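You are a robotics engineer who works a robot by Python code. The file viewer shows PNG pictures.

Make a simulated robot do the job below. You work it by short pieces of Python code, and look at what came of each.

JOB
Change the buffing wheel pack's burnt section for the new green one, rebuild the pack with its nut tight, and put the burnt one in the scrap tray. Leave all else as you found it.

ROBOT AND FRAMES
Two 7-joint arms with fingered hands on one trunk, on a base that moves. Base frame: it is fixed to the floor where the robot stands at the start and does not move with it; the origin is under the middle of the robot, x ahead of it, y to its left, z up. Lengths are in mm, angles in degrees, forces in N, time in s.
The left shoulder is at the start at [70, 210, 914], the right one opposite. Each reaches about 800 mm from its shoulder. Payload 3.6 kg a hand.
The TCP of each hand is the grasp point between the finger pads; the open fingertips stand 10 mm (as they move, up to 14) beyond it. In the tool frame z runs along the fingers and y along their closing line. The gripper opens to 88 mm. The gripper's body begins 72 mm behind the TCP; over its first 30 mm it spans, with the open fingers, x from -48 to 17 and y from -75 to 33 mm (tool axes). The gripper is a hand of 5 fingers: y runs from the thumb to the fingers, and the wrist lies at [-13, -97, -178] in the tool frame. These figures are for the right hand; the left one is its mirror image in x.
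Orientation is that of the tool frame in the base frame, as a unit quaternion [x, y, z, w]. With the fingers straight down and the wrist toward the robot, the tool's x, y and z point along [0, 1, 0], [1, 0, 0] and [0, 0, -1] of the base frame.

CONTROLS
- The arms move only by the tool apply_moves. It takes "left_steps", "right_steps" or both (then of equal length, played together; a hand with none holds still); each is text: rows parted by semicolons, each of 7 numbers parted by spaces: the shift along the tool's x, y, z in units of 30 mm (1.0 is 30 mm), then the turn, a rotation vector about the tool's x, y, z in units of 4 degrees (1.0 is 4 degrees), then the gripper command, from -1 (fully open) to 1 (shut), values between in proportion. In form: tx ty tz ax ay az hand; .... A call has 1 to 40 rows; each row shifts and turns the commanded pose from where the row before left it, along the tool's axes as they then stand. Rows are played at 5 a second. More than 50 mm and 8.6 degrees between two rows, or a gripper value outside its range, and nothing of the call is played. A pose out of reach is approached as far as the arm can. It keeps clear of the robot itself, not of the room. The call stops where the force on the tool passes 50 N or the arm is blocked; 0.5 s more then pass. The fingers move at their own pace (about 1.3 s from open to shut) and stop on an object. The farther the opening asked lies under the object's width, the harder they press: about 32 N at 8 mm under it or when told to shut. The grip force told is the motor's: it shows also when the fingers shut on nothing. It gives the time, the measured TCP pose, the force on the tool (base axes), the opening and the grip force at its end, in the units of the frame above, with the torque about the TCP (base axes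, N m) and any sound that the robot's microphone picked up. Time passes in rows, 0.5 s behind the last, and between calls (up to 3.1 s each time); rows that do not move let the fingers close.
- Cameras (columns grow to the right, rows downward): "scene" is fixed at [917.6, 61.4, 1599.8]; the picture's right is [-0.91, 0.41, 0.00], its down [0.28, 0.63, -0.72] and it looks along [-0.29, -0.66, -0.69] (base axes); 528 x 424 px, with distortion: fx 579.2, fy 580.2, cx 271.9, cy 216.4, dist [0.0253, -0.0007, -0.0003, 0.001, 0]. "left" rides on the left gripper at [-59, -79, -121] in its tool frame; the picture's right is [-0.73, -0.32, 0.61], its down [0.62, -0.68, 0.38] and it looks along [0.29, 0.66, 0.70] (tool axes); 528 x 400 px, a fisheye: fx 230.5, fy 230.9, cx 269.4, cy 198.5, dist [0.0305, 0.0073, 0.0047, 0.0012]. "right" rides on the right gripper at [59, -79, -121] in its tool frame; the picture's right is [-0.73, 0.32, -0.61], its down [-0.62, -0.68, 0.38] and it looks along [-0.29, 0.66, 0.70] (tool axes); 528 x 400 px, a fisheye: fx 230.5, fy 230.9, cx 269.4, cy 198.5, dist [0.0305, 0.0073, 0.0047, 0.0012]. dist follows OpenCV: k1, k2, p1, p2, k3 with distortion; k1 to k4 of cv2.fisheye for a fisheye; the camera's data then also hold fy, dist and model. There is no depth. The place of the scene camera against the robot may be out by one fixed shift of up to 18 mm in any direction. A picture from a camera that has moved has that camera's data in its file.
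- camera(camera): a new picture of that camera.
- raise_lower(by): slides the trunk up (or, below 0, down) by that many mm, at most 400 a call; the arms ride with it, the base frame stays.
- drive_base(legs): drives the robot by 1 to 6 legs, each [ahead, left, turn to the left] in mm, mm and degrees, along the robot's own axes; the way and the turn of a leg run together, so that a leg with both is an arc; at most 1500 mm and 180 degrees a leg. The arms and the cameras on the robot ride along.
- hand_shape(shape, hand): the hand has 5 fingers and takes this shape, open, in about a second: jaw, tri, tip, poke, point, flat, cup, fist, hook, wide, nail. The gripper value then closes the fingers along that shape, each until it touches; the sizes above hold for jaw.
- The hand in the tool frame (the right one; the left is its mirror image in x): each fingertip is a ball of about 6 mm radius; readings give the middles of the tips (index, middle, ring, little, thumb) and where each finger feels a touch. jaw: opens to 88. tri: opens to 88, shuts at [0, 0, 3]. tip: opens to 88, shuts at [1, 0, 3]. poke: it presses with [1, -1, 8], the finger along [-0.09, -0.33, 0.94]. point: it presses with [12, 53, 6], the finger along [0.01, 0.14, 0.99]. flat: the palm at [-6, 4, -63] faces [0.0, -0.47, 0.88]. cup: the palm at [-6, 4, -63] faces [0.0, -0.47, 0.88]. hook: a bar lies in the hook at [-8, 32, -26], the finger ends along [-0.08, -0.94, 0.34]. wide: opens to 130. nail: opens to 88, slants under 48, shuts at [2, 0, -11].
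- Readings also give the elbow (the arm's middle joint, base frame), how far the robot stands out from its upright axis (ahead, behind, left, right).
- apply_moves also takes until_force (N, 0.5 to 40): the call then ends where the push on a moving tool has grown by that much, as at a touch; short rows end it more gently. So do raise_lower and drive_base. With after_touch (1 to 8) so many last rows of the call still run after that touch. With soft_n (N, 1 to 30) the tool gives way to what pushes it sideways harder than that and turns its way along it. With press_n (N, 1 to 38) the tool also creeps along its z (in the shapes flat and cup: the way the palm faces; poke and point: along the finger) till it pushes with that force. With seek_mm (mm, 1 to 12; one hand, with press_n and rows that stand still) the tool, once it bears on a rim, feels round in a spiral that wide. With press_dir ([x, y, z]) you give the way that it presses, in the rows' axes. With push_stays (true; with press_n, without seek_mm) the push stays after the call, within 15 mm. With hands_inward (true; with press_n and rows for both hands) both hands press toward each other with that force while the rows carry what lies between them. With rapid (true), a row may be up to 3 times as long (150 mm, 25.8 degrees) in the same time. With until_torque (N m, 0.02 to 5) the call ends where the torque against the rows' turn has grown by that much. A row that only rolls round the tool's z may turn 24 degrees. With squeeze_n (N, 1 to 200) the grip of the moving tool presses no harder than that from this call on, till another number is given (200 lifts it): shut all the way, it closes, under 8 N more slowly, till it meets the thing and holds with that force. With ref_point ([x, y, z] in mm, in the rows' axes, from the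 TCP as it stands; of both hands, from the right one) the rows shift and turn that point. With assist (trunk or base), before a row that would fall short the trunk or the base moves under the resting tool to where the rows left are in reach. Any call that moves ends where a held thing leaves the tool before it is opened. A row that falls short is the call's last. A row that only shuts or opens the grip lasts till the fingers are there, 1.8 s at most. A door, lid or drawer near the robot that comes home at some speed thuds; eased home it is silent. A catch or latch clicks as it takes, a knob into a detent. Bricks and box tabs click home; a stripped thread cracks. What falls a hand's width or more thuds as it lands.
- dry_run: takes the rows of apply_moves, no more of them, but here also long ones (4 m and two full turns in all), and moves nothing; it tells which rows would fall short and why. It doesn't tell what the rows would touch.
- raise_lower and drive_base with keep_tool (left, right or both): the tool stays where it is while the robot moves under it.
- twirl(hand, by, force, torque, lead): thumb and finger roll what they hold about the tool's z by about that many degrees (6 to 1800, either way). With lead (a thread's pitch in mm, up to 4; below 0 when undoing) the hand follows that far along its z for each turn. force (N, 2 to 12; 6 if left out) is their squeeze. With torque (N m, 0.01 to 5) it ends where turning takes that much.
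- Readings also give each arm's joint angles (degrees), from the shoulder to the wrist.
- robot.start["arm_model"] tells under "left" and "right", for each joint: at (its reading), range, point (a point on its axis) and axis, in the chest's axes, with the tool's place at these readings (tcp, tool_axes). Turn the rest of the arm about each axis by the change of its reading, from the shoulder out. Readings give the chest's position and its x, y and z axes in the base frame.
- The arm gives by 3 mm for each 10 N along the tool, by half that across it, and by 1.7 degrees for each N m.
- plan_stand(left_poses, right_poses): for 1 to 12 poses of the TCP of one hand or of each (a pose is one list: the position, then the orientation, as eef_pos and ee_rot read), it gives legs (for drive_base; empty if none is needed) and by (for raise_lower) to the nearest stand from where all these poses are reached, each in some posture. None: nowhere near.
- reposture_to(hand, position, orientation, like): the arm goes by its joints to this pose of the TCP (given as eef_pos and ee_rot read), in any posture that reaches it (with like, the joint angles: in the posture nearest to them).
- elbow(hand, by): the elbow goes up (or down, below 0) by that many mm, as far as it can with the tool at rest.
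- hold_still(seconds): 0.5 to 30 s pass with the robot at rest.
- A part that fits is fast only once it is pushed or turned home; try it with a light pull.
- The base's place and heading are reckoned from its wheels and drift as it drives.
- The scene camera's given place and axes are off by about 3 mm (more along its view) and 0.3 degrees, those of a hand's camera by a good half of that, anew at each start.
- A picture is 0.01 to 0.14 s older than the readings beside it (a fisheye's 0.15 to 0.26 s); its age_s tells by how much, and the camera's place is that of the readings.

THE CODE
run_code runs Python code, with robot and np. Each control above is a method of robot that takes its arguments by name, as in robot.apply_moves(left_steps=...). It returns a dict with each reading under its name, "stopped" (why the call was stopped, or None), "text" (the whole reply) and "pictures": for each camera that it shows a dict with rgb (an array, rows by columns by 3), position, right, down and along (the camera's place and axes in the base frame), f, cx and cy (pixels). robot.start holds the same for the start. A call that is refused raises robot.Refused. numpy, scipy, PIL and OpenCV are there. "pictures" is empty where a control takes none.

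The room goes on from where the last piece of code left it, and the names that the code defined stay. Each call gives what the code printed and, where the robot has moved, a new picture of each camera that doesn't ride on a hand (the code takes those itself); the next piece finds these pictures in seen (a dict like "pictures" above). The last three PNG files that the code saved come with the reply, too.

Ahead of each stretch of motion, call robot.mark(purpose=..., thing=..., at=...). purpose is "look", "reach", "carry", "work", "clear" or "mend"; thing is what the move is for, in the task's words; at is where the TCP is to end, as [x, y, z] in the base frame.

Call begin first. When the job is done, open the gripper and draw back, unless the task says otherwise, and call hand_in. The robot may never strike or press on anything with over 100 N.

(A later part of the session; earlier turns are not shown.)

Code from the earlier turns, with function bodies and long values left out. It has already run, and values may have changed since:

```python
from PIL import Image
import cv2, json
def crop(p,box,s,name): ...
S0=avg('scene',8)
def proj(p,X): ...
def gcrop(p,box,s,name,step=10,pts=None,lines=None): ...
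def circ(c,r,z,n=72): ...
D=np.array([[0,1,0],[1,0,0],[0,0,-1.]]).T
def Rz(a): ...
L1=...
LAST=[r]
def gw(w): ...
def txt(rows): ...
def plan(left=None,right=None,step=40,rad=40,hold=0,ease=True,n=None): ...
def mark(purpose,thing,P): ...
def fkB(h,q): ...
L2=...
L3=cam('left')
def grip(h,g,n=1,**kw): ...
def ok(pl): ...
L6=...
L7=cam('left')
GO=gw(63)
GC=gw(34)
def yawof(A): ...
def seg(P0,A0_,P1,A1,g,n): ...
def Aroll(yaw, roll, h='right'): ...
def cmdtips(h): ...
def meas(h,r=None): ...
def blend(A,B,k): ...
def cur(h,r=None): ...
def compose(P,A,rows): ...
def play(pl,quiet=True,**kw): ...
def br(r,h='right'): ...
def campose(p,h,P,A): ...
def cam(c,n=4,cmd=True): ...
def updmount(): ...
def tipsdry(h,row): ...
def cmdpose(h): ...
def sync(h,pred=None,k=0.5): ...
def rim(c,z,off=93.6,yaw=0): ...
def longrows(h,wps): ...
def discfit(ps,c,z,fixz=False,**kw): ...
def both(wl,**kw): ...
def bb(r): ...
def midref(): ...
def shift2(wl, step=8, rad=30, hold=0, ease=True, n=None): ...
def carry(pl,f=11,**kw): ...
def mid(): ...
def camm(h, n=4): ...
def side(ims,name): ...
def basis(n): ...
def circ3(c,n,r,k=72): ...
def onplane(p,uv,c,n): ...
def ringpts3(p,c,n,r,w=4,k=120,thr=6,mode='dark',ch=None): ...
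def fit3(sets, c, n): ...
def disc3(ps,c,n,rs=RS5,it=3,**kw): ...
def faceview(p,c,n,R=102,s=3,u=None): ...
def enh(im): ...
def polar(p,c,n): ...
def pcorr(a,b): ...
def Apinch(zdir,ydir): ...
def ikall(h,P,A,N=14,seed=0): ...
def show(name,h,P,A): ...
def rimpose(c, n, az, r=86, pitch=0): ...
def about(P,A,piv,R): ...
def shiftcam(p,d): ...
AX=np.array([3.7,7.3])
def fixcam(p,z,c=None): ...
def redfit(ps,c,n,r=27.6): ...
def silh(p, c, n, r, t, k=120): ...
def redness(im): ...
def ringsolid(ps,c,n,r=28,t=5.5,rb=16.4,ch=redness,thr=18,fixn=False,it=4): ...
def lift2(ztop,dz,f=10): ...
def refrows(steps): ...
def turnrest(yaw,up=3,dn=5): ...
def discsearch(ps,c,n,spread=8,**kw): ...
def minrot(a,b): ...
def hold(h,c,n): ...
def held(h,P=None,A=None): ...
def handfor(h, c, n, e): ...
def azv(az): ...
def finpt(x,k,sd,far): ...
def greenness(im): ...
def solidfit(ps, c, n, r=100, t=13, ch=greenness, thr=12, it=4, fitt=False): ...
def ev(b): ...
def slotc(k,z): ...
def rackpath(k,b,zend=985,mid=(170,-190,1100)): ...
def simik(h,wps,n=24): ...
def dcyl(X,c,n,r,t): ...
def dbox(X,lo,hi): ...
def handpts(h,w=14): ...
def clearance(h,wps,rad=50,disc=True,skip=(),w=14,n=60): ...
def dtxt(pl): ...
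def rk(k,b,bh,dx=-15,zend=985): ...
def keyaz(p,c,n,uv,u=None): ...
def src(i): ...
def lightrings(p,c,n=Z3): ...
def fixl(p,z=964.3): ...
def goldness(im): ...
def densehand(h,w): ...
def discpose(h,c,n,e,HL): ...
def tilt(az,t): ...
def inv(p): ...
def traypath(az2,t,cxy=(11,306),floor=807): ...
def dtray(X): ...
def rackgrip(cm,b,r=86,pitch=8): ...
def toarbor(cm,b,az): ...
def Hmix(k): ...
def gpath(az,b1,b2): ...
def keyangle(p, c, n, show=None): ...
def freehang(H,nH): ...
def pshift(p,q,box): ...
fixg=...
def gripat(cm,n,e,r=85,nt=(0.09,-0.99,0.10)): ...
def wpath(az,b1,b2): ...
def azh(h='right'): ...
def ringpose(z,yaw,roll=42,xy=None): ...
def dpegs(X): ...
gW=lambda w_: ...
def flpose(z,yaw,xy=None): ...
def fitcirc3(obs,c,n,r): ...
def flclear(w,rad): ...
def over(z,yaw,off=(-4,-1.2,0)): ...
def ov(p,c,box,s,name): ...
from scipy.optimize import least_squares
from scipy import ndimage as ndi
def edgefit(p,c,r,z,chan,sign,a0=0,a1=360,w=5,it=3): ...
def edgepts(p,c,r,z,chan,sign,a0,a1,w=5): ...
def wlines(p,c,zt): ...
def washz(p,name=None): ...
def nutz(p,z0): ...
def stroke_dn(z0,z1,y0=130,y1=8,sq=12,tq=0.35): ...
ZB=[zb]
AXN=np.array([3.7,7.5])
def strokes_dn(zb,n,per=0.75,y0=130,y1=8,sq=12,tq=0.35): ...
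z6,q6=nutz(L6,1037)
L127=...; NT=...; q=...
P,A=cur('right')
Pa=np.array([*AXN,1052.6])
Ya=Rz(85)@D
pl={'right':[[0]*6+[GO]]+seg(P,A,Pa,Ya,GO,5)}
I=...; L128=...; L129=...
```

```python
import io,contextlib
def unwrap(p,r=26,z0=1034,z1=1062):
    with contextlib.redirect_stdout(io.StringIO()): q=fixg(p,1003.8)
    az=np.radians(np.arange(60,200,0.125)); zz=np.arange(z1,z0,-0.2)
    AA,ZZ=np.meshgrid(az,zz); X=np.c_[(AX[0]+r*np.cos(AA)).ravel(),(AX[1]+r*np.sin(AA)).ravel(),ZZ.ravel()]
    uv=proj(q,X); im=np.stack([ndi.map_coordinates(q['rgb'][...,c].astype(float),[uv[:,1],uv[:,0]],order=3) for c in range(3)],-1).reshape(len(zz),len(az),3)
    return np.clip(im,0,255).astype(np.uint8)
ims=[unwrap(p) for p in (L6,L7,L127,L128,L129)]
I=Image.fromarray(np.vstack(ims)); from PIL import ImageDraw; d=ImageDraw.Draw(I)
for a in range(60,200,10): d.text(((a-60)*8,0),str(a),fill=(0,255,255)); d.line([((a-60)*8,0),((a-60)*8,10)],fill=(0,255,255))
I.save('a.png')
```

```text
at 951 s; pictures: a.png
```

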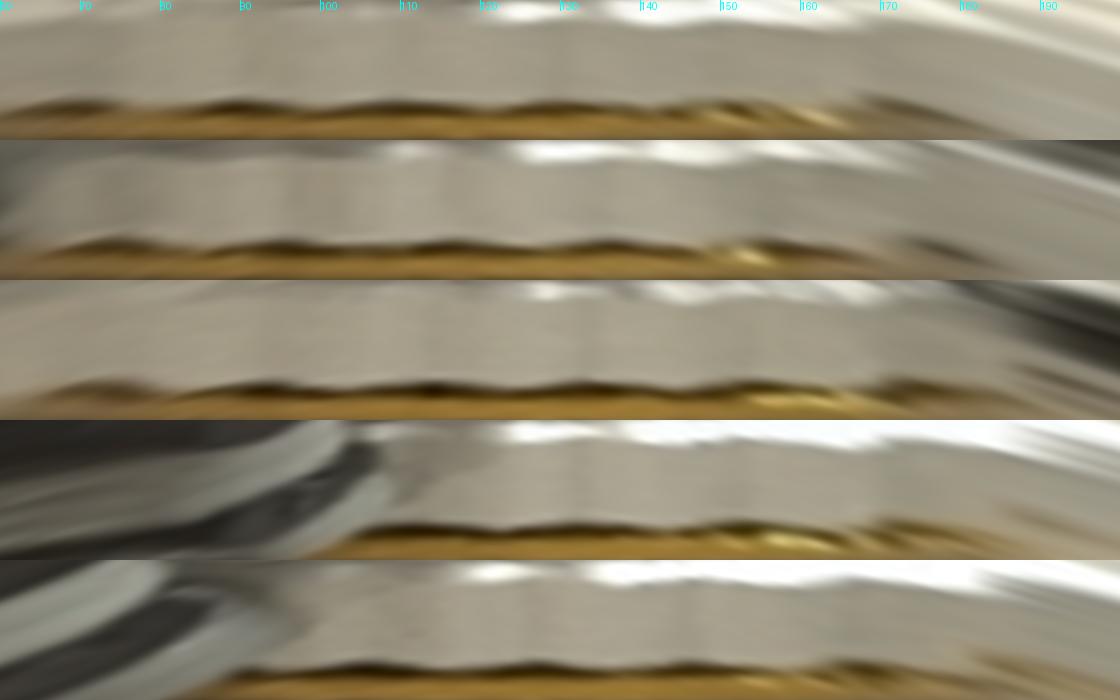

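```python
P,A=cur('right'); ref=A.T@(np.array([*AXN,P[2]])-P); print(ref)
r=play({'right':[[0,0,0,0,0,0.4,1]]*10},until_torque=0.42,ref_point=[float(v) for v in ref]); br(r); print(r['right_fingertips'])
L130=cam('left',2); print(nutz(L130,1040)[0])
ims=[unwrap(p) for p in (L128,L129,L130)]
I=Image.fromarray(np.vstack(ims)); d=ImageDraw.Draw(I)
for a in range(60,200,10): d.text(((a-60)*8,0),str(a),fill=(0,255,255)); d.line([((a-60)*8,0),((a-60)*8,10)],fill=(0,255,255))
I.save('a.png')
```

```text
[-2.82  0.31 -0.  ]
t 956.0 right cmd [  -0.8   10.5 1051.5] meas [  -1.    10.5 1051.4] rot [52.7 -0.7  0.8] F [-0.9  3.  -0.2] T [ 0.07 -0.01  0.98] w 30.8 gf 32.1 q [  87    7 -102   94   58  -49   49] elb [ -92. -363. 1295.] touch [[7.6, 22.7, 2.7], [-6.3, 26.8, 2.9], None, None, [-13.2, -26.4, 1.2]] heard None stop stopped in row 7 (right hand): the torque grew by the amount asked; the commanded pose is now the measured one
[[9.5, 24.7, 2.6], [-6.8, 30.1, 2.3], [-20.9, -3.9, -55.4], [-31.1, -4.7, -59.1], [-13.9, -28.7, 1.5]]
1040.2
at 956 s; pictures: scene, a.png
```

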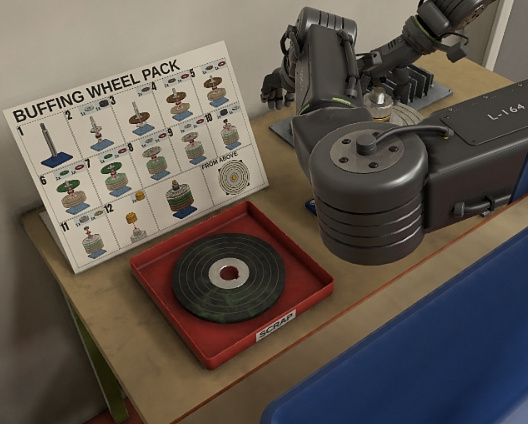

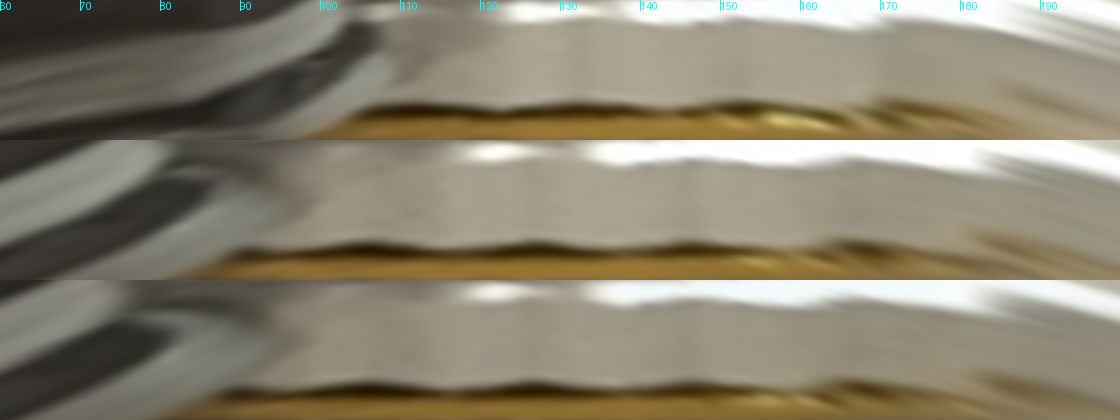

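```python
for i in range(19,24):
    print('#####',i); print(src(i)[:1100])
P,A=cur('right'); A10=Rz(10)@D
Pc=np.array([-58.6,-424.9,819.7])
wps=[([*AXN,1075],A,gw(68)),([*AXN,1118],A,gw(68)),([-10,-130,1112],Rz(35)@D,gw(60)),([-50,-360,1020],Rz(14)@D,gw(54)),([*Pc[:2],930],A10,gw(54)),([*Pc[:2],872],A10,gw(54))]
print(clearance('right',wps,rad=45,disc=False,w=68,skip=('bench',)))
```

```text
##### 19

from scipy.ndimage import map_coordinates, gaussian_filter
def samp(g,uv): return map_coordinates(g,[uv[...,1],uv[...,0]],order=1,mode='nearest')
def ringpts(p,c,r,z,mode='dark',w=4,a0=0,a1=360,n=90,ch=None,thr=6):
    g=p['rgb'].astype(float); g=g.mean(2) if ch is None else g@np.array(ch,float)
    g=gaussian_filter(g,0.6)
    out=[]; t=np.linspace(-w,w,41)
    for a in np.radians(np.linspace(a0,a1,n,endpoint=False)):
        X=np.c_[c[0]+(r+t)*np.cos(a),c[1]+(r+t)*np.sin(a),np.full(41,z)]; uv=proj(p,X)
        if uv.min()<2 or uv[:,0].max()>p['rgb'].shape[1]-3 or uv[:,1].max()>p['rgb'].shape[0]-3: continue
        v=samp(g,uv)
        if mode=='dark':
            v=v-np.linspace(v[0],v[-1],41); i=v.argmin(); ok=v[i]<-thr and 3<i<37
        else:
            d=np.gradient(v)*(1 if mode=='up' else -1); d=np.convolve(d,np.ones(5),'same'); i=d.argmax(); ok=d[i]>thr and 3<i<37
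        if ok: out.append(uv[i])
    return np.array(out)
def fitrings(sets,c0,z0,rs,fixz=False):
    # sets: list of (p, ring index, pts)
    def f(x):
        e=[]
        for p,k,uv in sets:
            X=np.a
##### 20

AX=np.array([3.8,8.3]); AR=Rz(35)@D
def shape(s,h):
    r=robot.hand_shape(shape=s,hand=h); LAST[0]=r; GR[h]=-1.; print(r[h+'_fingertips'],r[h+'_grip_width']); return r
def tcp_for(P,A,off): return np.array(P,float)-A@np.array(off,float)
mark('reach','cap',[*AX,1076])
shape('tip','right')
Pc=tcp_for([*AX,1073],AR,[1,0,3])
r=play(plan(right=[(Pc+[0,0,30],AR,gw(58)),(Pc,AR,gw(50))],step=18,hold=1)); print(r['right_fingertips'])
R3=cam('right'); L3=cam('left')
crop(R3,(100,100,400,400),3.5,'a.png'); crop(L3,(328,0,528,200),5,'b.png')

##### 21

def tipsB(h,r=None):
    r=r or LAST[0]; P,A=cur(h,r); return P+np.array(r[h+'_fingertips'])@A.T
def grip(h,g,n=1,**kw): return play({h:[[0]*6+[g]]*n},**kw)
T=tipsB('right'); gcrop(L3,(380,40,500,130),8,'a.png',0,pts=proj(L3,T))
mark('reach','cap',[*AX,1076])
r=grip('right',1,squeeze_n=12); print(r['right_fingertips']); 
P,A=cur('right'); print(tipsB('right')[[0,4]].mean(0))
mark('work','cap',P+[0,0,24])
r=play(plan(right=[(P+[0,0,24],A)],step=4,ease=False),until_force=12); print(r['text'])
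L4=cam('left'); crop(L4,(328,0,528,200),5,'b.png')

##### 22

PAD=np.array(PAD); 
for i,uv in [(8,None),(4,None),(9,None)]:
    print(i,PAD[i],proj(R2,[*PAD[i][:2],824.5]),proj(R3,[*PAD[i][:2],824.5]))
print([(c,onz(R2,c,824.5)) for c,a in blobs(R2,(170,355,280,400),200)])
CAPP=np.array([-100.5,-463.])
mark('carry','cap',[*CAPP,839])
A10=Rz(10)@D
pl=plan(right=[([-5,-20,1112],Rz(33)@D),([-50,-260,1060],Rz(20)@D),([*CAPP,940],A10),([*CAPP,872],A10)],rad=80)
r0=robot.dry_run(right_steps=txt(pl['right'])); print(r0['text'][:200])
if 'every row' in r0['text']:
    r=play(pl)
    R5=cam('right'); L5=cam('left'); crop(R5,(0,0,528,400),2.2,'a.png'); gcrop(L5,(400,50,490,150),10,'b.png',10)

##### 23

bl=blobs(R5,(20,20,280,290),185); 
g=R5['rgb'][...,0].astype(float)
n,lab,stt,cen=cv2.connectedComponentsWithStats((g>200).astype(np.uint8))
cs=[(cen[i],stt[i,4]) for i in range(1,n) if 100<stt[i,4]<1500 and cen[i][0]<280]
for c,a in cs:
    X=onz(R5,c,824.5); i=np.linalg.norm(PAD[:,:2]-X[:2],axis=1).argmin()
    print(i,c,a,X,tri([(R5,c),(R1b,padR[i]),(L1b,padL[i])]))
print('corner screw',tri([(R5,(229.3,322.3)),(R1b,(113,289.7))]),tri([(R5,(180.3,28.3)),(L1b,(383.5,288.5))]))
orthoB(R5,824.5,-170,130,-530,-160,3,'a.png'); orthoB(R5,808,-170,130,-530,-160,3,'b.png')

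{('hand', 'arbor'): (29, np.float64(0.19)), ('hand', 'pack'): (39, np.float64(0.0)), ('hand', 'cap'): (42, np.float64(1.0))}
at 956 s; pictures: none, as the robot has not moved
```

```python
mark('clear','nut',[*AXN,1118])
r=grip('right',gw(68)); br(r)
P,A=cur('right'); Au=Rz(50)@D
wps=[([*AXN,1075],Au,gw(68)),([*AXN,1118],Au,gw(68)),([-10,-130,1112],Rz(35)@D,gw(60)),([-50,-360,1020],Rz(14)@D,gw(54)),([*Pc[:2],930],A10,gw(54)),([*Pc[:2],872],A10,gw(54))]
pl=plan(right=wps,rad=45,step=36)
if ok(pl):
    mark('reach','cap',Pc)
    r=play(pl); br(r)
    R131=cam('right'); L131=cam('left')
    u=proj(R131,[*Pc[:2],820]); b=(int(u[0]-45),int(u[1]-45),int(u[0]+45),int(u[1]+45))
    gcrop(R131,b,9,'a.png',10,lines=[proj(R131,circ((-59.5,-424),r_,z)) for r_,z in [(17,806),(17,826),(13,830)]])
    gcrop(L131,(380,40,510,180),7,'b.png',10)
```

```text
t 957.8 right cmd [  -0.8   10.4 1051.7] meas [  -0.9   10.2 1050.9] rot [51.  -0.3  0.5] F [-0.3  0.8 -0.3] T [ 0.02 -0.03  0.  ] w 70.5 gf 0.1 q [  87    7 -102   94   57  -50   51] elb [ -89. -360. 1297.] touch None heard None stop None
t 963.0 right cmd [ -58.6 -424.9  872.1] meas [ -58.3 -425.3  872.8] rot [10.2 -0.   0.1] F [ 0.5  0.4 -0.3] T [-0.01 -0.02 -0.02] w 55.1 gf 0.1 q [  63   70 -114  115    4  -37   88] elb [-283. -633. 1245.] touch None heard None stop None
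at 963 s; pictures: scene, a.png, b.png
```

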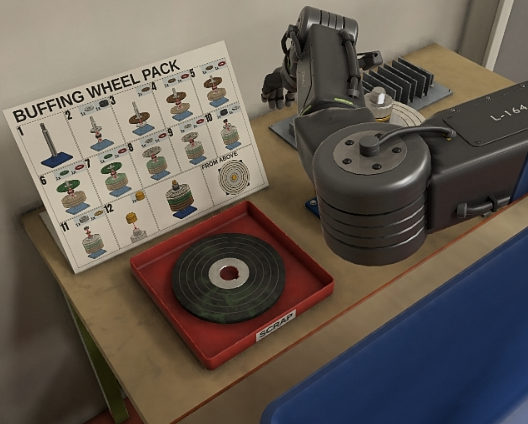

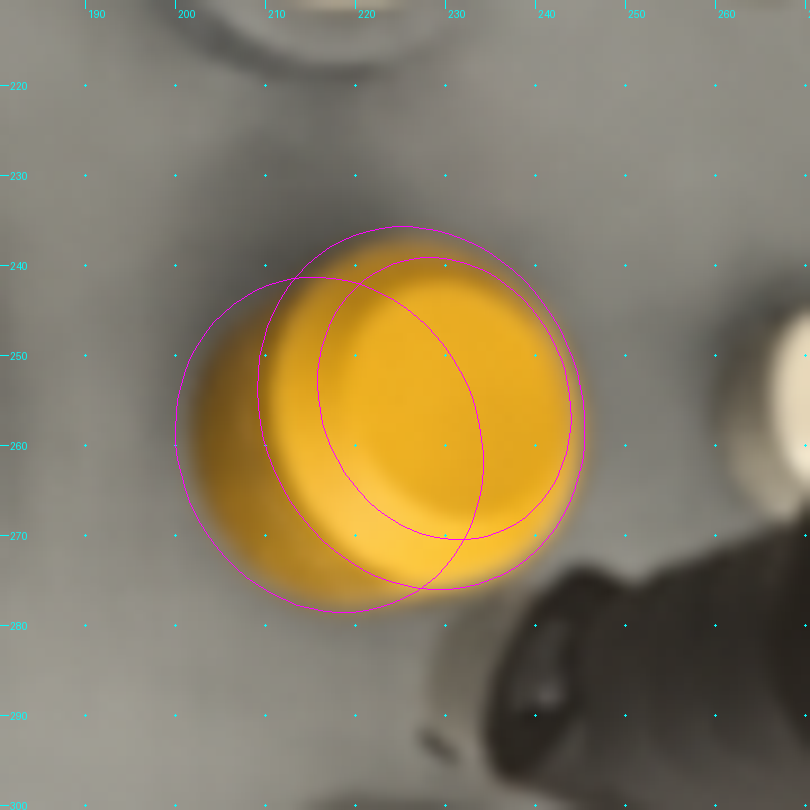

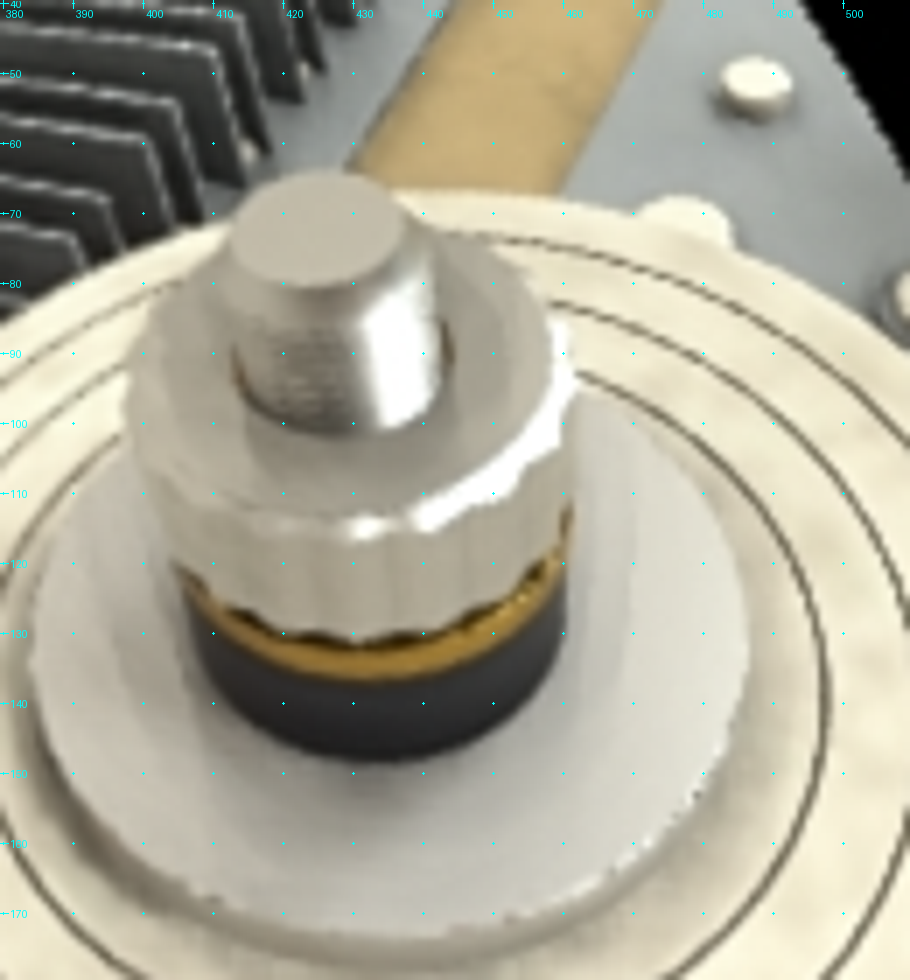

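```python
Pc=np.array([-58.7,-425.2,820.0])
pl=plan(right=[(Pc+[0,0,14],A10,gw(48))],step=14)
if ok(pl):
    r=play(pl)
    r=play(plan(right=[(Pc,A10,gw(48))],step=5,ease=False),until_force=4); br(r)
    if not r['stopped']:
        r=grip('right',gw(14),squeeze_n=14); br(r); print(r['right_fingertips'])
        R132=cam('right',2)
        P,A=cur('right'); A35=Rz(30)@D; Pa=np.array([3.7,7.5,1100])
        wps=[(P+[0,0,110],A),([-40,-250,1085],Rz(20)@D),([-2,-40,1116],A35),([*Pa[:2],1114],A35),(Pa,A35)]
        cl=clearance('right',wps,rad=70,disc=False,w=32,skip=('bench','cap','pegs','nut')); print(cl)
        pl=plan(right=wps,rad=70,step=34)
        if r['right_grip_width']>18 and all(v[0]>12 for v in cl.values()) and ok(pl):
            mark('carry','cap',[*Pa[:2],1077])
            r=play(pl); br(r)
            R133=cam('right'); L133=cam('left')
            Lf=fixg(L133,1003.8); Rf=fixg(R133,1003.8); zb=cur('right')[0][2]-14
            def clines(p,c,zb): return [proj(p,circ(c,16,zb)),proj(p,circ(c,16,zb+20)),proj(p,circ(c,11.5,zb+24))]
            gcrop(Lf,(370,0,490,150),7,'b.png',10,lines=clines(Lf,AX,zb)); gcrop(Rf,(194,180,314,300),8,'a.png',10,lines=clines(Rf,AX,zb))
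```

```text
t 967.8 right cmd [ -58.8 -425.3  819.9] meas [ -59.9 -426.1  819.4] rot [10.2  0.1  0.1] F [-0.3  0.5  0. ] T [-0.03  0.02 -0.02] w 47.3 gf 0.0 q [  55   64 -113  105   -5  -34   97] elb [-267. -618. 1216.] touch None heard None stop None
t 969.3 right cmd [ -58.5 -425.3  819.9] meas [ -59.8 -425.7  819.3] rot [10.2  0.1  0.1] F [-0.1  0.   0.2] T [-0.01  0.02  0.01] w 23.4 gf 13.8 q [  55   64 -113  105   -5  -34   97] elb [-267. -618. 1216.] touch [[6.0, 13.7, 2.7], [-6.1, 14.7, 2.5], None, None, [0.9, -16.5, 2.5]] heard None stop None
[[7.9, 17.7, 2.6], [-7.4, 17.5, 3.2], [-21.5, -5.9, -51.1], [-29.7, -7.8, -55.8], [0.3, -20.5, 2.6]]
{('hand', 'arbor'): (18, np.float64(1.0))}
t 974.9 right cmd [   3.5    7.6 1099.9] meas [   3.     8.1 1100.8] rot [30.1  0.1  0.1] F [ 0.3 -0.5 -1.1] T [ 0.   -0.04  0.  ] w 22.7 gf 13.4 q [ 92   4 -98  97  56 -67  73] elb [ -89. -344. 1322.] touch [[6.3, 14.0, 2.7], [-6.1, 15.4, 3.4], None, None, [-0.8, -16.1, 2.0]] heard None stop None
  bias [ 0.7 -1.5 -0.7] 0.18 364
  bias [-1.7 -0.6 -1.1] 0.18 353
at 975 s; pictures: scene, b.png, a.png
```

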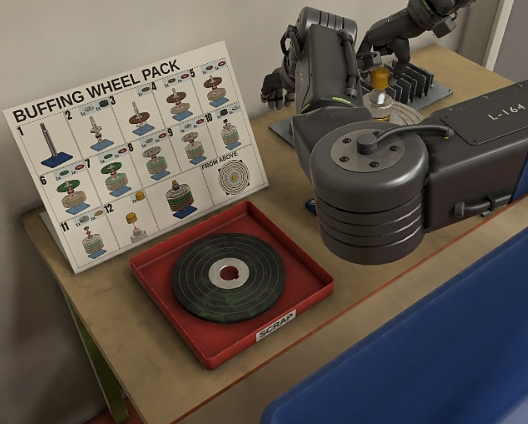

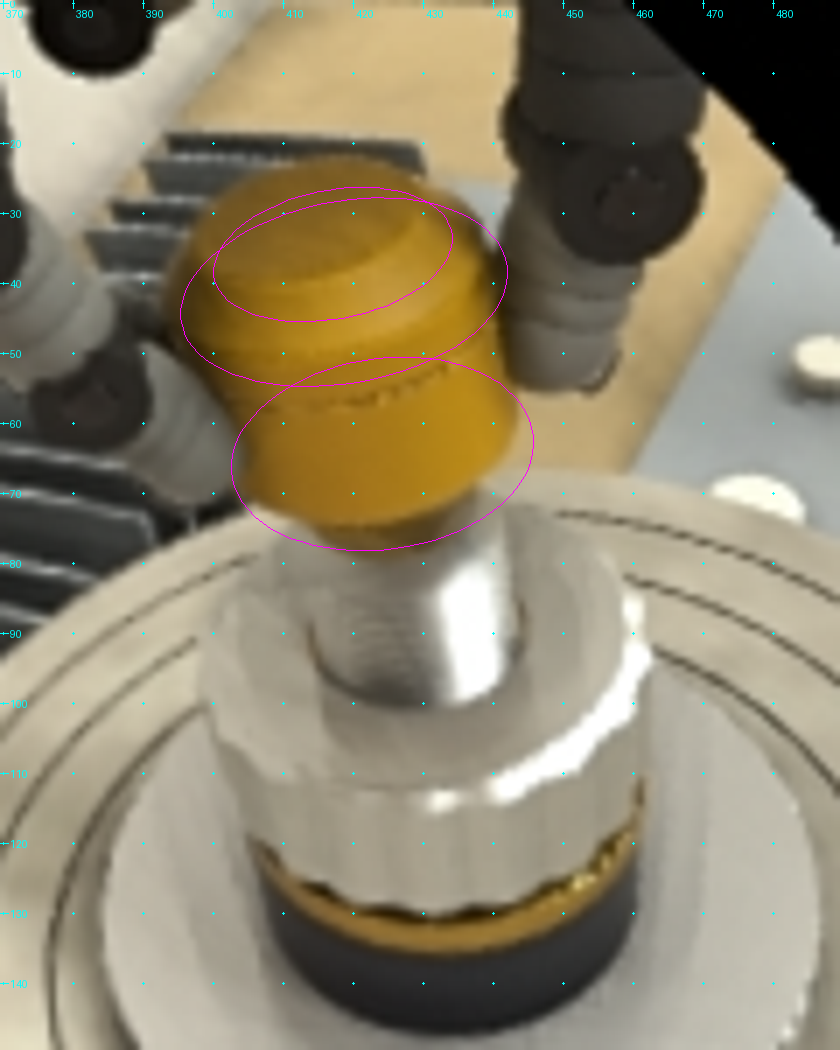

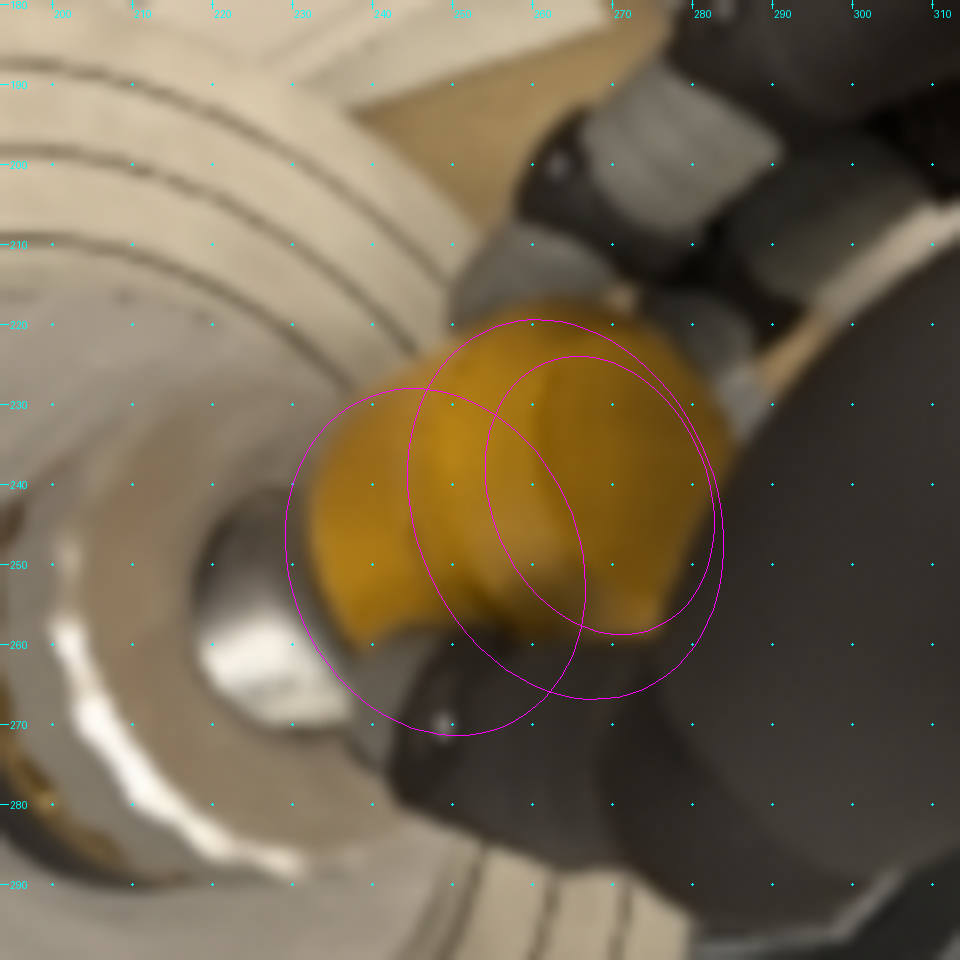

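```python
def capmask(p,c):
    im=p['rgb'].astype(float); ch=(im[...,0]-im[...,2])/(im[...,0]+im[...,2]+20); return ch
from scipy.spatial import ConvexHull
def capedge(p,box,thr):
    ch=capmask(p,None)[box[1]:box[3],box[0]:box[2]]; s=6
    big=cv2.resize(ch,None,fx=s,fy=s,interpolation=cv2.INTER_CUBIC)
    cs,_=cv2.findContours((big>thr).astype(np.uint8),cv2.RETR_EXTERNAL,cv2.CHAIN_APPROX_NONE); c=max(cs,key=len)[:,0].astype(float)
    return ((c+.5)/s-.5+box[:2])[::6]
def caphull(p,x):
    c=x[:2]; zb=x[2]; r=x[3]
    uv=proj(p,np.vstack([circ(c,r,zb),circ(c,r,zb+20),circ(c,11,zb+24.5)])); return ConvexHull(uv).equations
def capfit(sets,x0):
    f=lambda x:np.concatenate([(e@caphull(p,x)[:,:2].T+caphull(p,x)[:,2]).max(1) for p,e in sets])
    s=least_squares(f,x0,loss='cauchy',f_scale=0.4); return s.x.round(2),np.median(abs(s.fun)).round(2)
eL=capedge(Lf,(385,15,450,85),0.42); eR=capedge(Rf,(225,210,295,270),0.42)
eL=eL[~((eL[:,0]<404)&(eL[:,1]>46))]; eR=eR[(eR[:,1]<257)&(eR[:,0]<275)|(eR[:,1]<232)]
x,e=capfit([(Lf,eL),(Rf,eR)],[4,7.3,1088,16]); print(x,e,cur('right')[0])
gcrop(Lf,(380,10,460,90),10,'b.png',0,pts=eL,lines=[proj(Lf,circ(x,x[3],x[2])),proj(Lf,circ(x,x[3],x[2]+20))])
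gcrop(Rf,(220,200,300,280),10,'a.png',0,pts=eR,lines=[proj(Rf,circ(x,x[3],x[2])),proj(Rf,circ(x,x[3],x[2]+20))])
for p in (L1,L2,L3): 
    try:
        q=fixg(p,1003.8); u=proj(q,[*AX,1075]); e_=capedge(q,(int(u[0]-30),int(u[1]-30),int(u[0]+30),int(u[1]+27)),0.42)
        f=lambda z:(e_@caphull(q,[*AX,z[0],z[1]])[:,:2].T+caphull(q,[*AX,z[0],z[1]])[:,2]).max(1)
        s=least_squares(f,[1063,16],loss='cauchy',f_scale=0.4); print('orig cap bottom',s.x,np.median(abs(s.fun)))
    except Exception as ex: print(ex)
```

```text
[   5.19    7.34 1087.95   15.75] 0.51 [   3.52    7.61 1099.89]
need at least one array to concatenate
  bias [ 0.3  0.3 -2.7] 0.18 363
orig cap bottom [1064.97   15.15] 0.3302345370943911
  bias [ 0.2  0.2 -2.7] 0.18 360
orig cap bottom [1064.44   15.07] 0.35606790663734955
at 975 s; pictures: b.png, a.png
```

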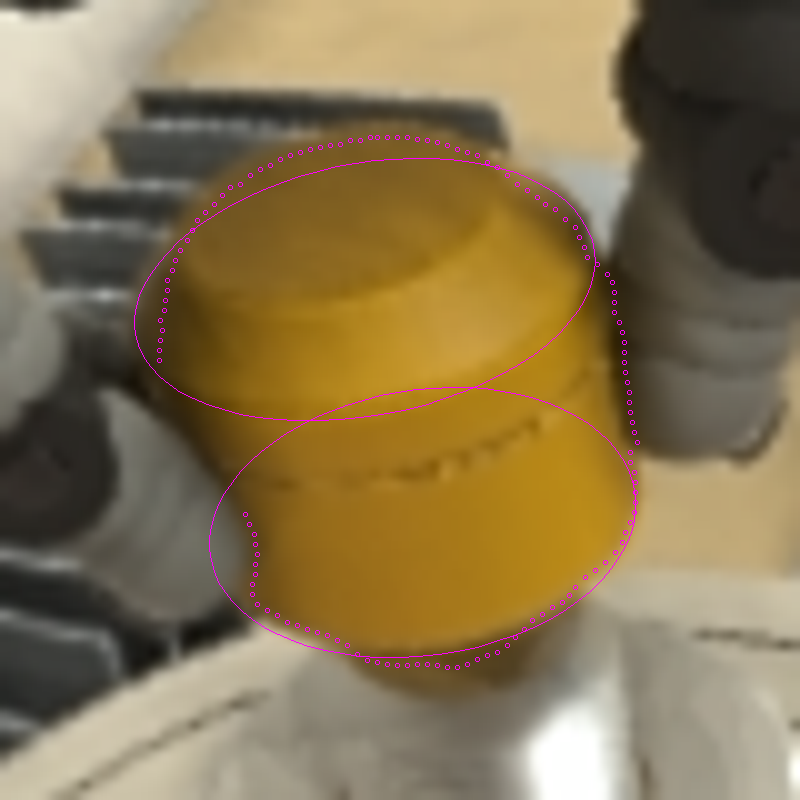

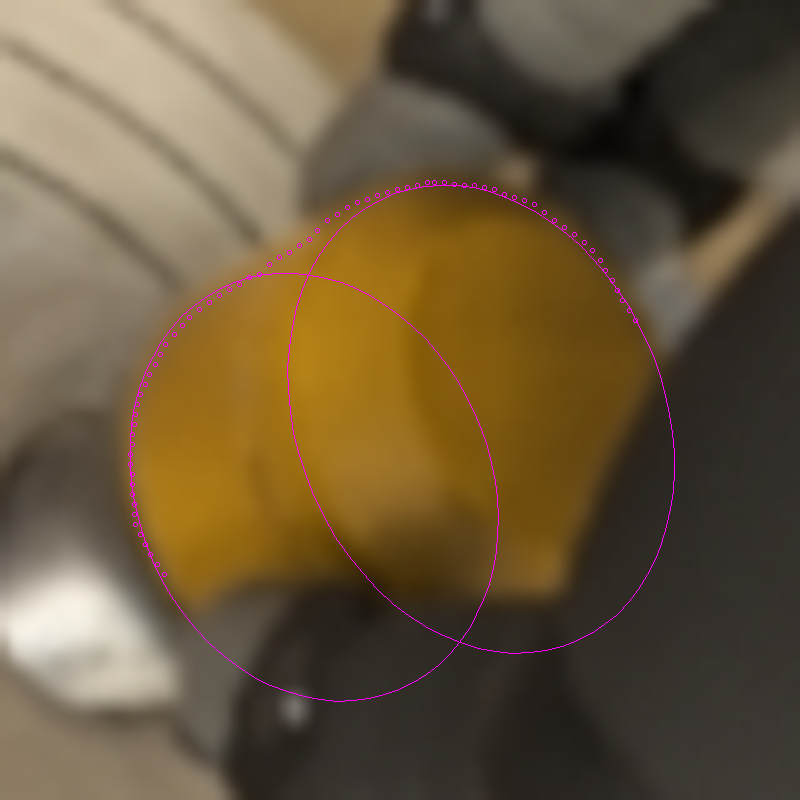

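```python
P,A=cur('right'); Pd=np.array([2.5,7.6,1074.0])
pl=plan(right=[([*Pd[:2],1094],A),(Pd,A)],step=3,ease=False,rad=3)
if ok(pl):
    r=play(pl,until_force=5); br(r)
    L134=cam('left'); q=fixg(L134,1003.8)
    gcrop(q,(380,20,490,150),8,'b.png',10,lines=[proj(q,circ(AX,16,1064.5)),proj(q,circ(AX,16,1084.5))])
```

```text
t 979.5 right cmd [   2.8    7.6 1074. ] meas [   2.3    8.5 1074.9] rot [30.1  0.1  0.1] F [0.1 0.9 3.2] T [-0.05 -0.03 -0.01] w 22.5 gf 14.2 q [  90    4 -100   96   52  -66   75] elb [ -87. -342. 1307.] touch [[6.1, 13.0, 2.8], [-5.2, 14.9, 3.0], None, None, [0.3, -15.2, 1.6]] heard snap stop None
  bias [ 0.5 -1.5 -0.5] 0.18 356
at 980 s; pictures: scene, b.png
```

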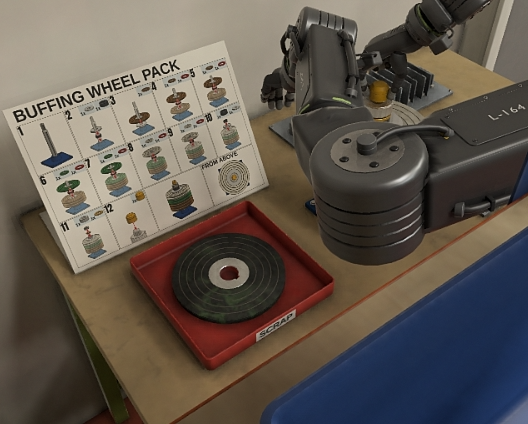

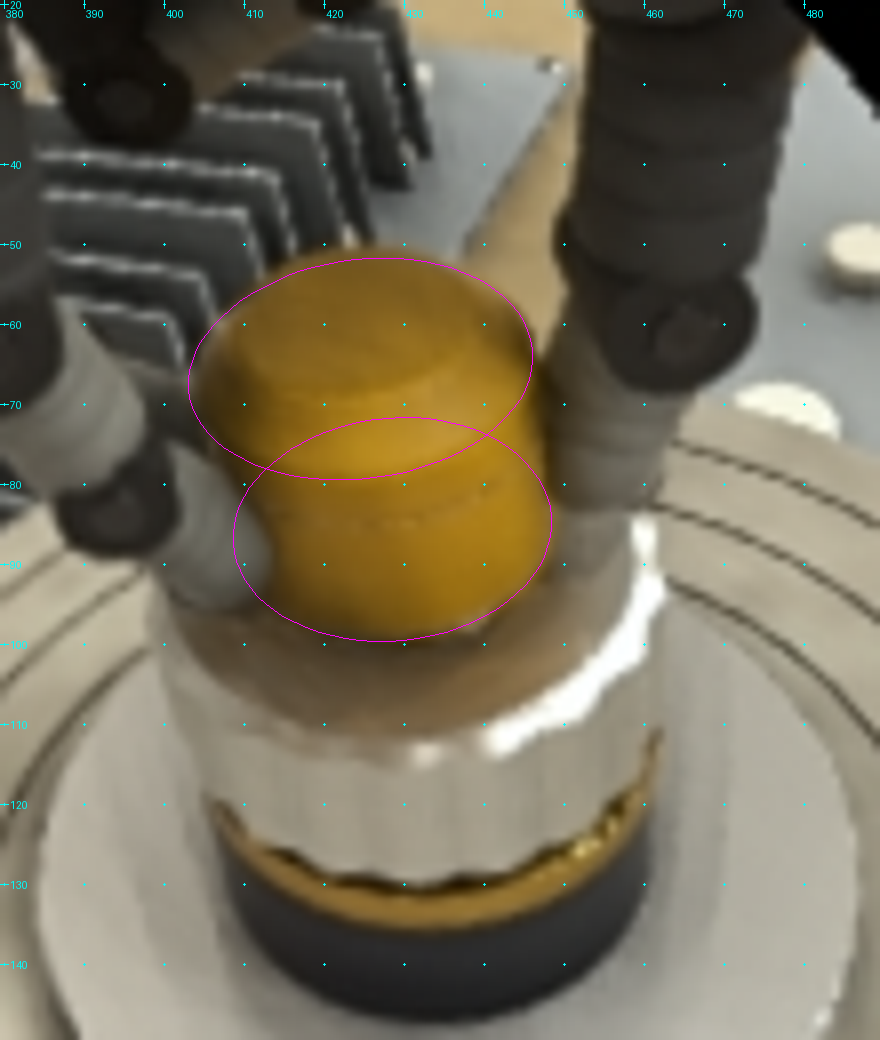

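```python
P,A=cur('right'); PL,AL=cur('left'); br(LAST[0],'left')
wr=[([*P[:2],1135],A,gw(70)),([-50,-120,1160],Rz(32)@D,-1),([-80,-260,1150],Rz(35)@D,-1)]
wl=[([-10,240,1140],Rz(-20)@D,-1)]
print(clearance('right',wr,rad=40,disc=False,w=50),clearance('left',wl,rad=40,disc=False,w=88))
pl=plan(right=wr,left=wl,rad=40,step=32)
r0=robot.dry_run(**{h+'_steps':txt(v) for h,v in pl.items()}); print(r0['text'][:900])
```

```text
t 979.5 left cmd [  15.3  170.3 1080.1] meas [  14.   172.  1080.8] rot [-14.9   0.1  -0.1] F [0.9 0.7 0.1] T [-0.02  0.01  0.04] w 81.8 gf 0.1 q [ 53  78 -60 118  64 -55  28] elb [-326.  358. 1273.] touch None heard snap stop None
{('hand', 'arbor'): (22, np.float64(0.0))} {}
every row is in reach
left fingertips at the last pose, as now bent (base frame): [[644.0, -607.0, 1138.0], [659.0, -608.0, 1136.0], [671.0, -610.0, 1140.0], [685.0, -610.0, 1156.0], [661.0, -508.0, 1139.0]]
right fingertips at the last pose, as now bent (base frame): [[169.0, -604.0, 1147.0], [160.0, -617.0, 1147.0], [135.0, -611.0, 1205.0], [128.0, -619.0, 1209.0], [138.0, -584.0, 1148.0]]
at 982 s; pictures: scene
```

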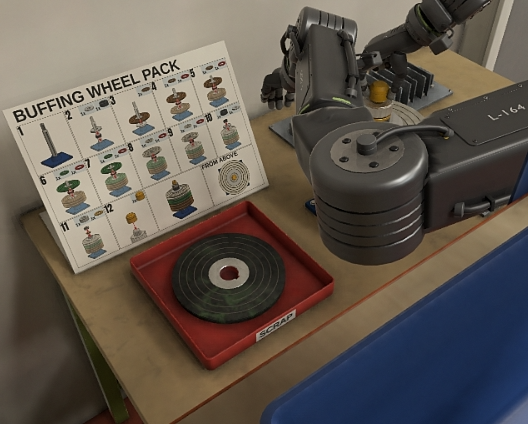

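```python
for tgt,yaw in (([-10,240,1140],-20),([25,240,1140],-15),([30,230,1170],-15),([40,250,1150],-5),([20,210,1190],-15)):
    o=simik('left',[(tgt,Rz(yaw)@D,-1)],n=6); print(tgt,yaw,o[0][3],o[-1], clearance('left',[(tgt,Rz(yaw)@D,-1)],disc=False,w=88))
o=simik('right',wr,n=8)
for x in o: print(x)
```

```text
[-10, 240, 1140] -20 [-321.  365. 1270.] (array([ 58,  90, -57, 115,  87, -54,   5]), 0, 27, array([-374.,  377., 1313.])) {}
[25, 240, 1140] -15 [-321.  365. 1270.] (array([ 63,  83, -60, 109,  81, -58,  11]), 0, 23, array([-341.,  372., 1297.])) {}
[30, 230, 1170] -15 [-321.  365. 1270.] (array([ 70,  81, -61, 109,  82, -63,  13]), 0, 18, array([-330.,  370., 1300.])) {}
[40, 250, 1150] -5 [-321.  365. 1270.] (array([ 67,  81, -62, 108,  74, -62,  23]), 0, 19, array([-329.,  369., 1296.])) {}
[20, 210, 1190] -15 [-321.  365. 1270.] (array([ 74,  81, -62, 113,  82, -67,  17]), 0, 14, array([-329.,  370., 1305.])) {}
(array([  91,    4, -103,   96,   53,  -64,   76]), 0, 17, array([ -86., -337., 1316.]))
(array([  99,    4, -102,   98,   61,  -64,   76]), 0, 17, array([ -89., -341., 1358.]))
(array([ 105,   10, -103,  107,   64,  -63,   77]), 0, 18, array([ -95., -372., 1386.]))
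(array([ 108,   18, -105,  117,   64,  -62,   79]), 0, 19, array([-106., -416., 1401.]))
(array([ 110,   27, -106,  126,   63,  -62,   78]), 0, 18, array([-122., -463., 1406.]))
(array([ 110,   38, -106,  134,   63,  -62,   74]), 0, 10, array([-145., -513., 1397.]))
(array([ 108,   50, -105,  139,   63,  -62,   66]), 0, 5, array([-180., -563., 1376.]))
(array([ 104,   63, -102,  143,   65,  -61,   55]), 0, 1, array([-228., -608., 1351.]))
at 982 s; pictures: none, as the robot has not moved
```

```python
mark('clear','cap',[-25,-230,1160])
r=grip('right',gw(54)); br(r)
P,A=cur('right')
wr=[([*P[:2],1138],A,gw(70)),([-15,-110,1160],Rz(35)@D,-1),([-25,-230,1160],Rz(42)@D,-1)]
wl=[([30,235,1165],Rz(-14)@D,-1)]
pl=plan(right=wr,left=wl,rad=35,step=30)
if ok(pl):
    r=play(pl); br(r); br(r,'left')
    R135=cam('right'); L135=cam('left'); S135=cam('scene')
    crop(R135,(0,0,528,400),2.2,'a.png'); crop(L135,(0,0,528,400),2.2,'b.png'); crop(S135,(0,0,528,424),2.2,'c.png')
```

```text
t 983.7 right cmd [   2.5    7.9 1074.1] meas [   3.9    7.4 1076.9] rot [30.1  0.1  0.1] F [0.2 0.5 0.3] T [-0.03 -0.01 -0.01] w 54.8 gf 0.0 q [  90    4 -100   96   52  -66   74] elb [ -87. -342. 1306.] touch None heard None stop None
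t 987.1 right cmd [ -25.  -230.1 1159.9] meas [ -24.7 -231.7 1161. ] rot [41.7 -0.2  0.2] F [-0.1 -0.6  0.2] T [-0.01  0.01 -0.05] w 85.3 gf 0.0 q [ 99  54 -94 129  72 -59  42] elb [-191. -583. 1341.] touch None heard None stop None
t 987.1 left cmd [  29.9  235.  1165.2] meas [  29.9  234.4 1166.8] rot [-14.    0.1  -0. ] F [ 0.2 -0.1 -0.3] T [0.03 0.   0.02] w 81.8 gf 0.2 q [ 61  81 -52 108  81 -64  12] elb [-335.  364. 1293.] touch None heard None stop None
at 988 s; pictures: scene, a.png, b.png, c.png
```

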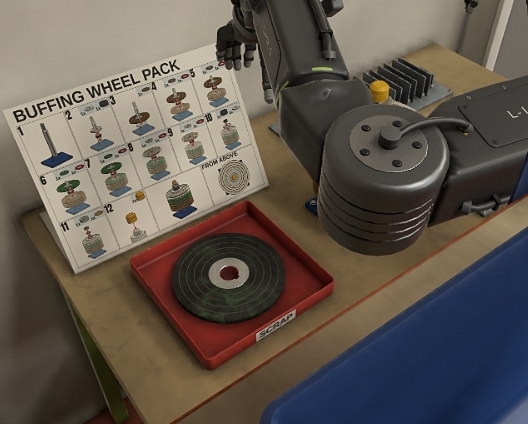

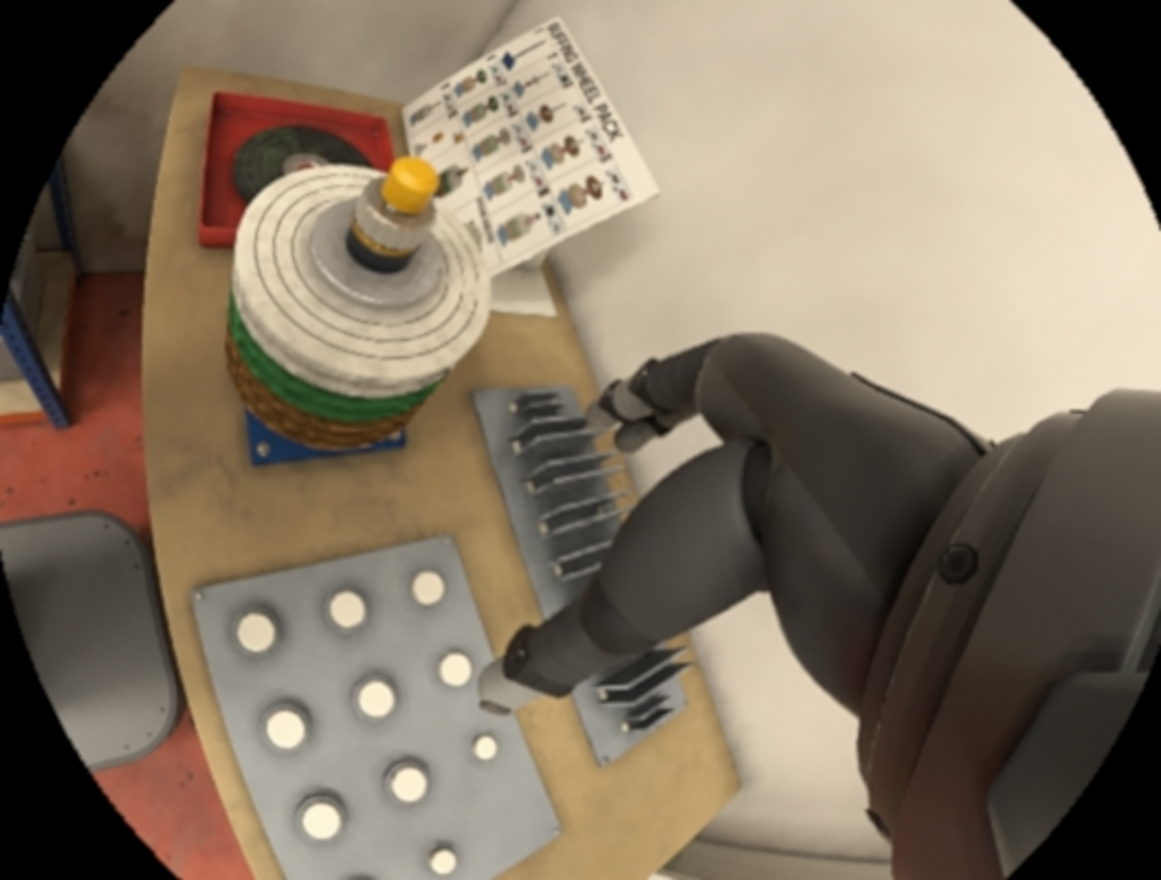

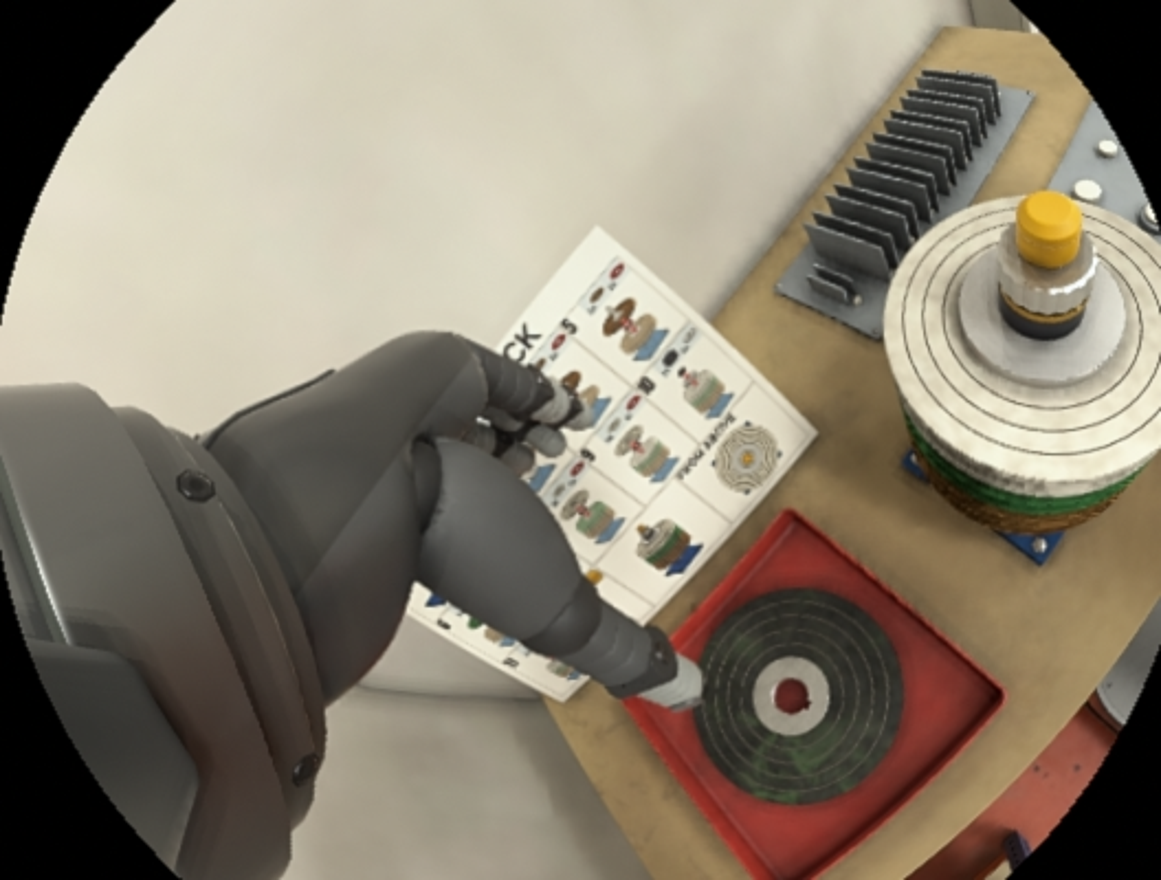

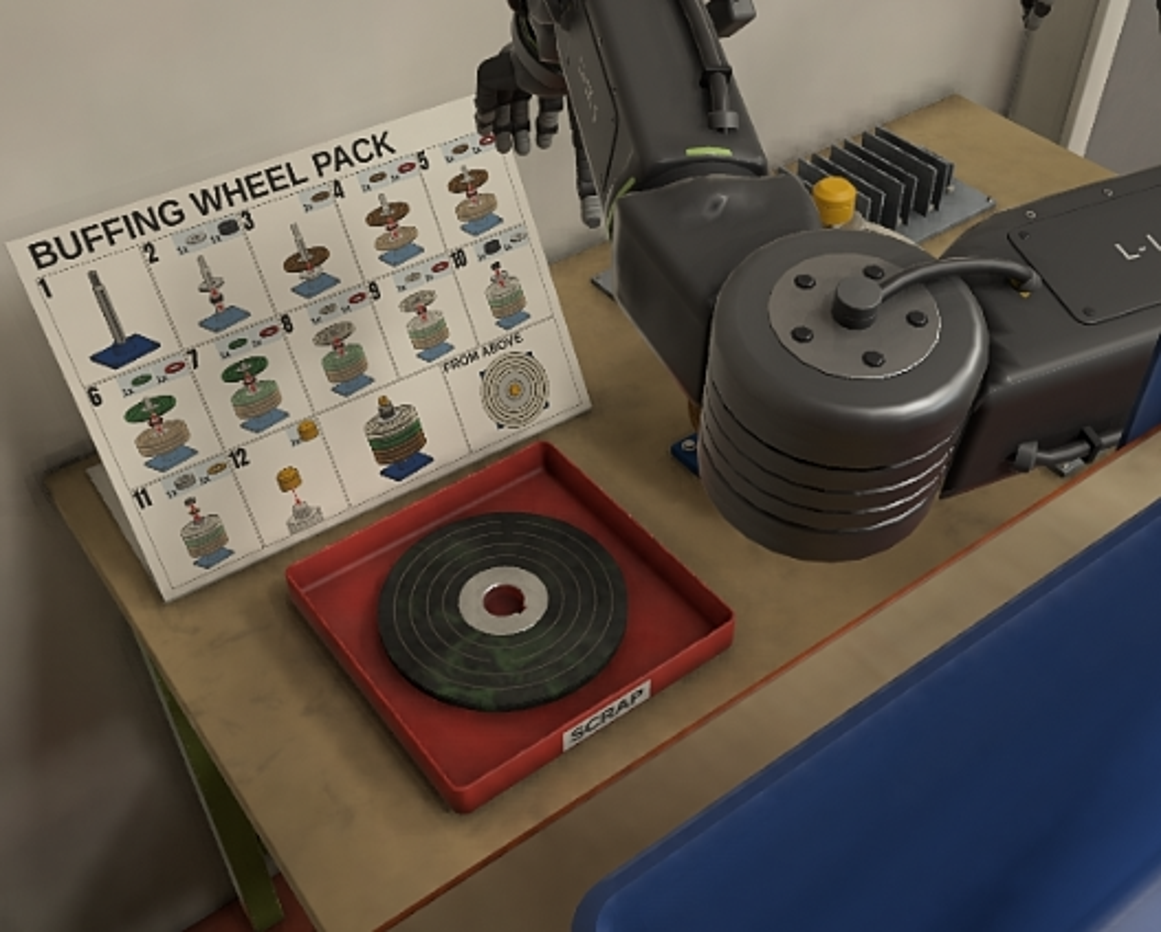

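```python
q=fixg(L135,1003.8); u=proj(q,[*AX,1075]); e_=capedge(q,(int(u[0]-28),int(u[1]-28),int(u[0]+28),int(u[1]+22)),0.5)
f=lambda z:(e_@caphull(q,[*AX,z[0],z[1]])[:,:2].T+caphull(q,[*AX,z[0],z[1]])[:,2]).max(1)
s=least_squares(f,[1063,16],loss='cauchy',f_scale=0.4); print('cap bottom',s.x,np.median(abs(s.fun)),'nut',nutz(L135,1040)[0])
crop(R135,(90,60,240,220),6,'a.png'); crop(S0,(300,50,450,230),5,'b.png')
```

```text
bias [ 0.8 -1.8 -0.4] 0.2 328
cap bottom [1063.69   14.2 ] 0.31260628932852796 nut 1040.3
at 988 s; pictures: a.png, b.png
```

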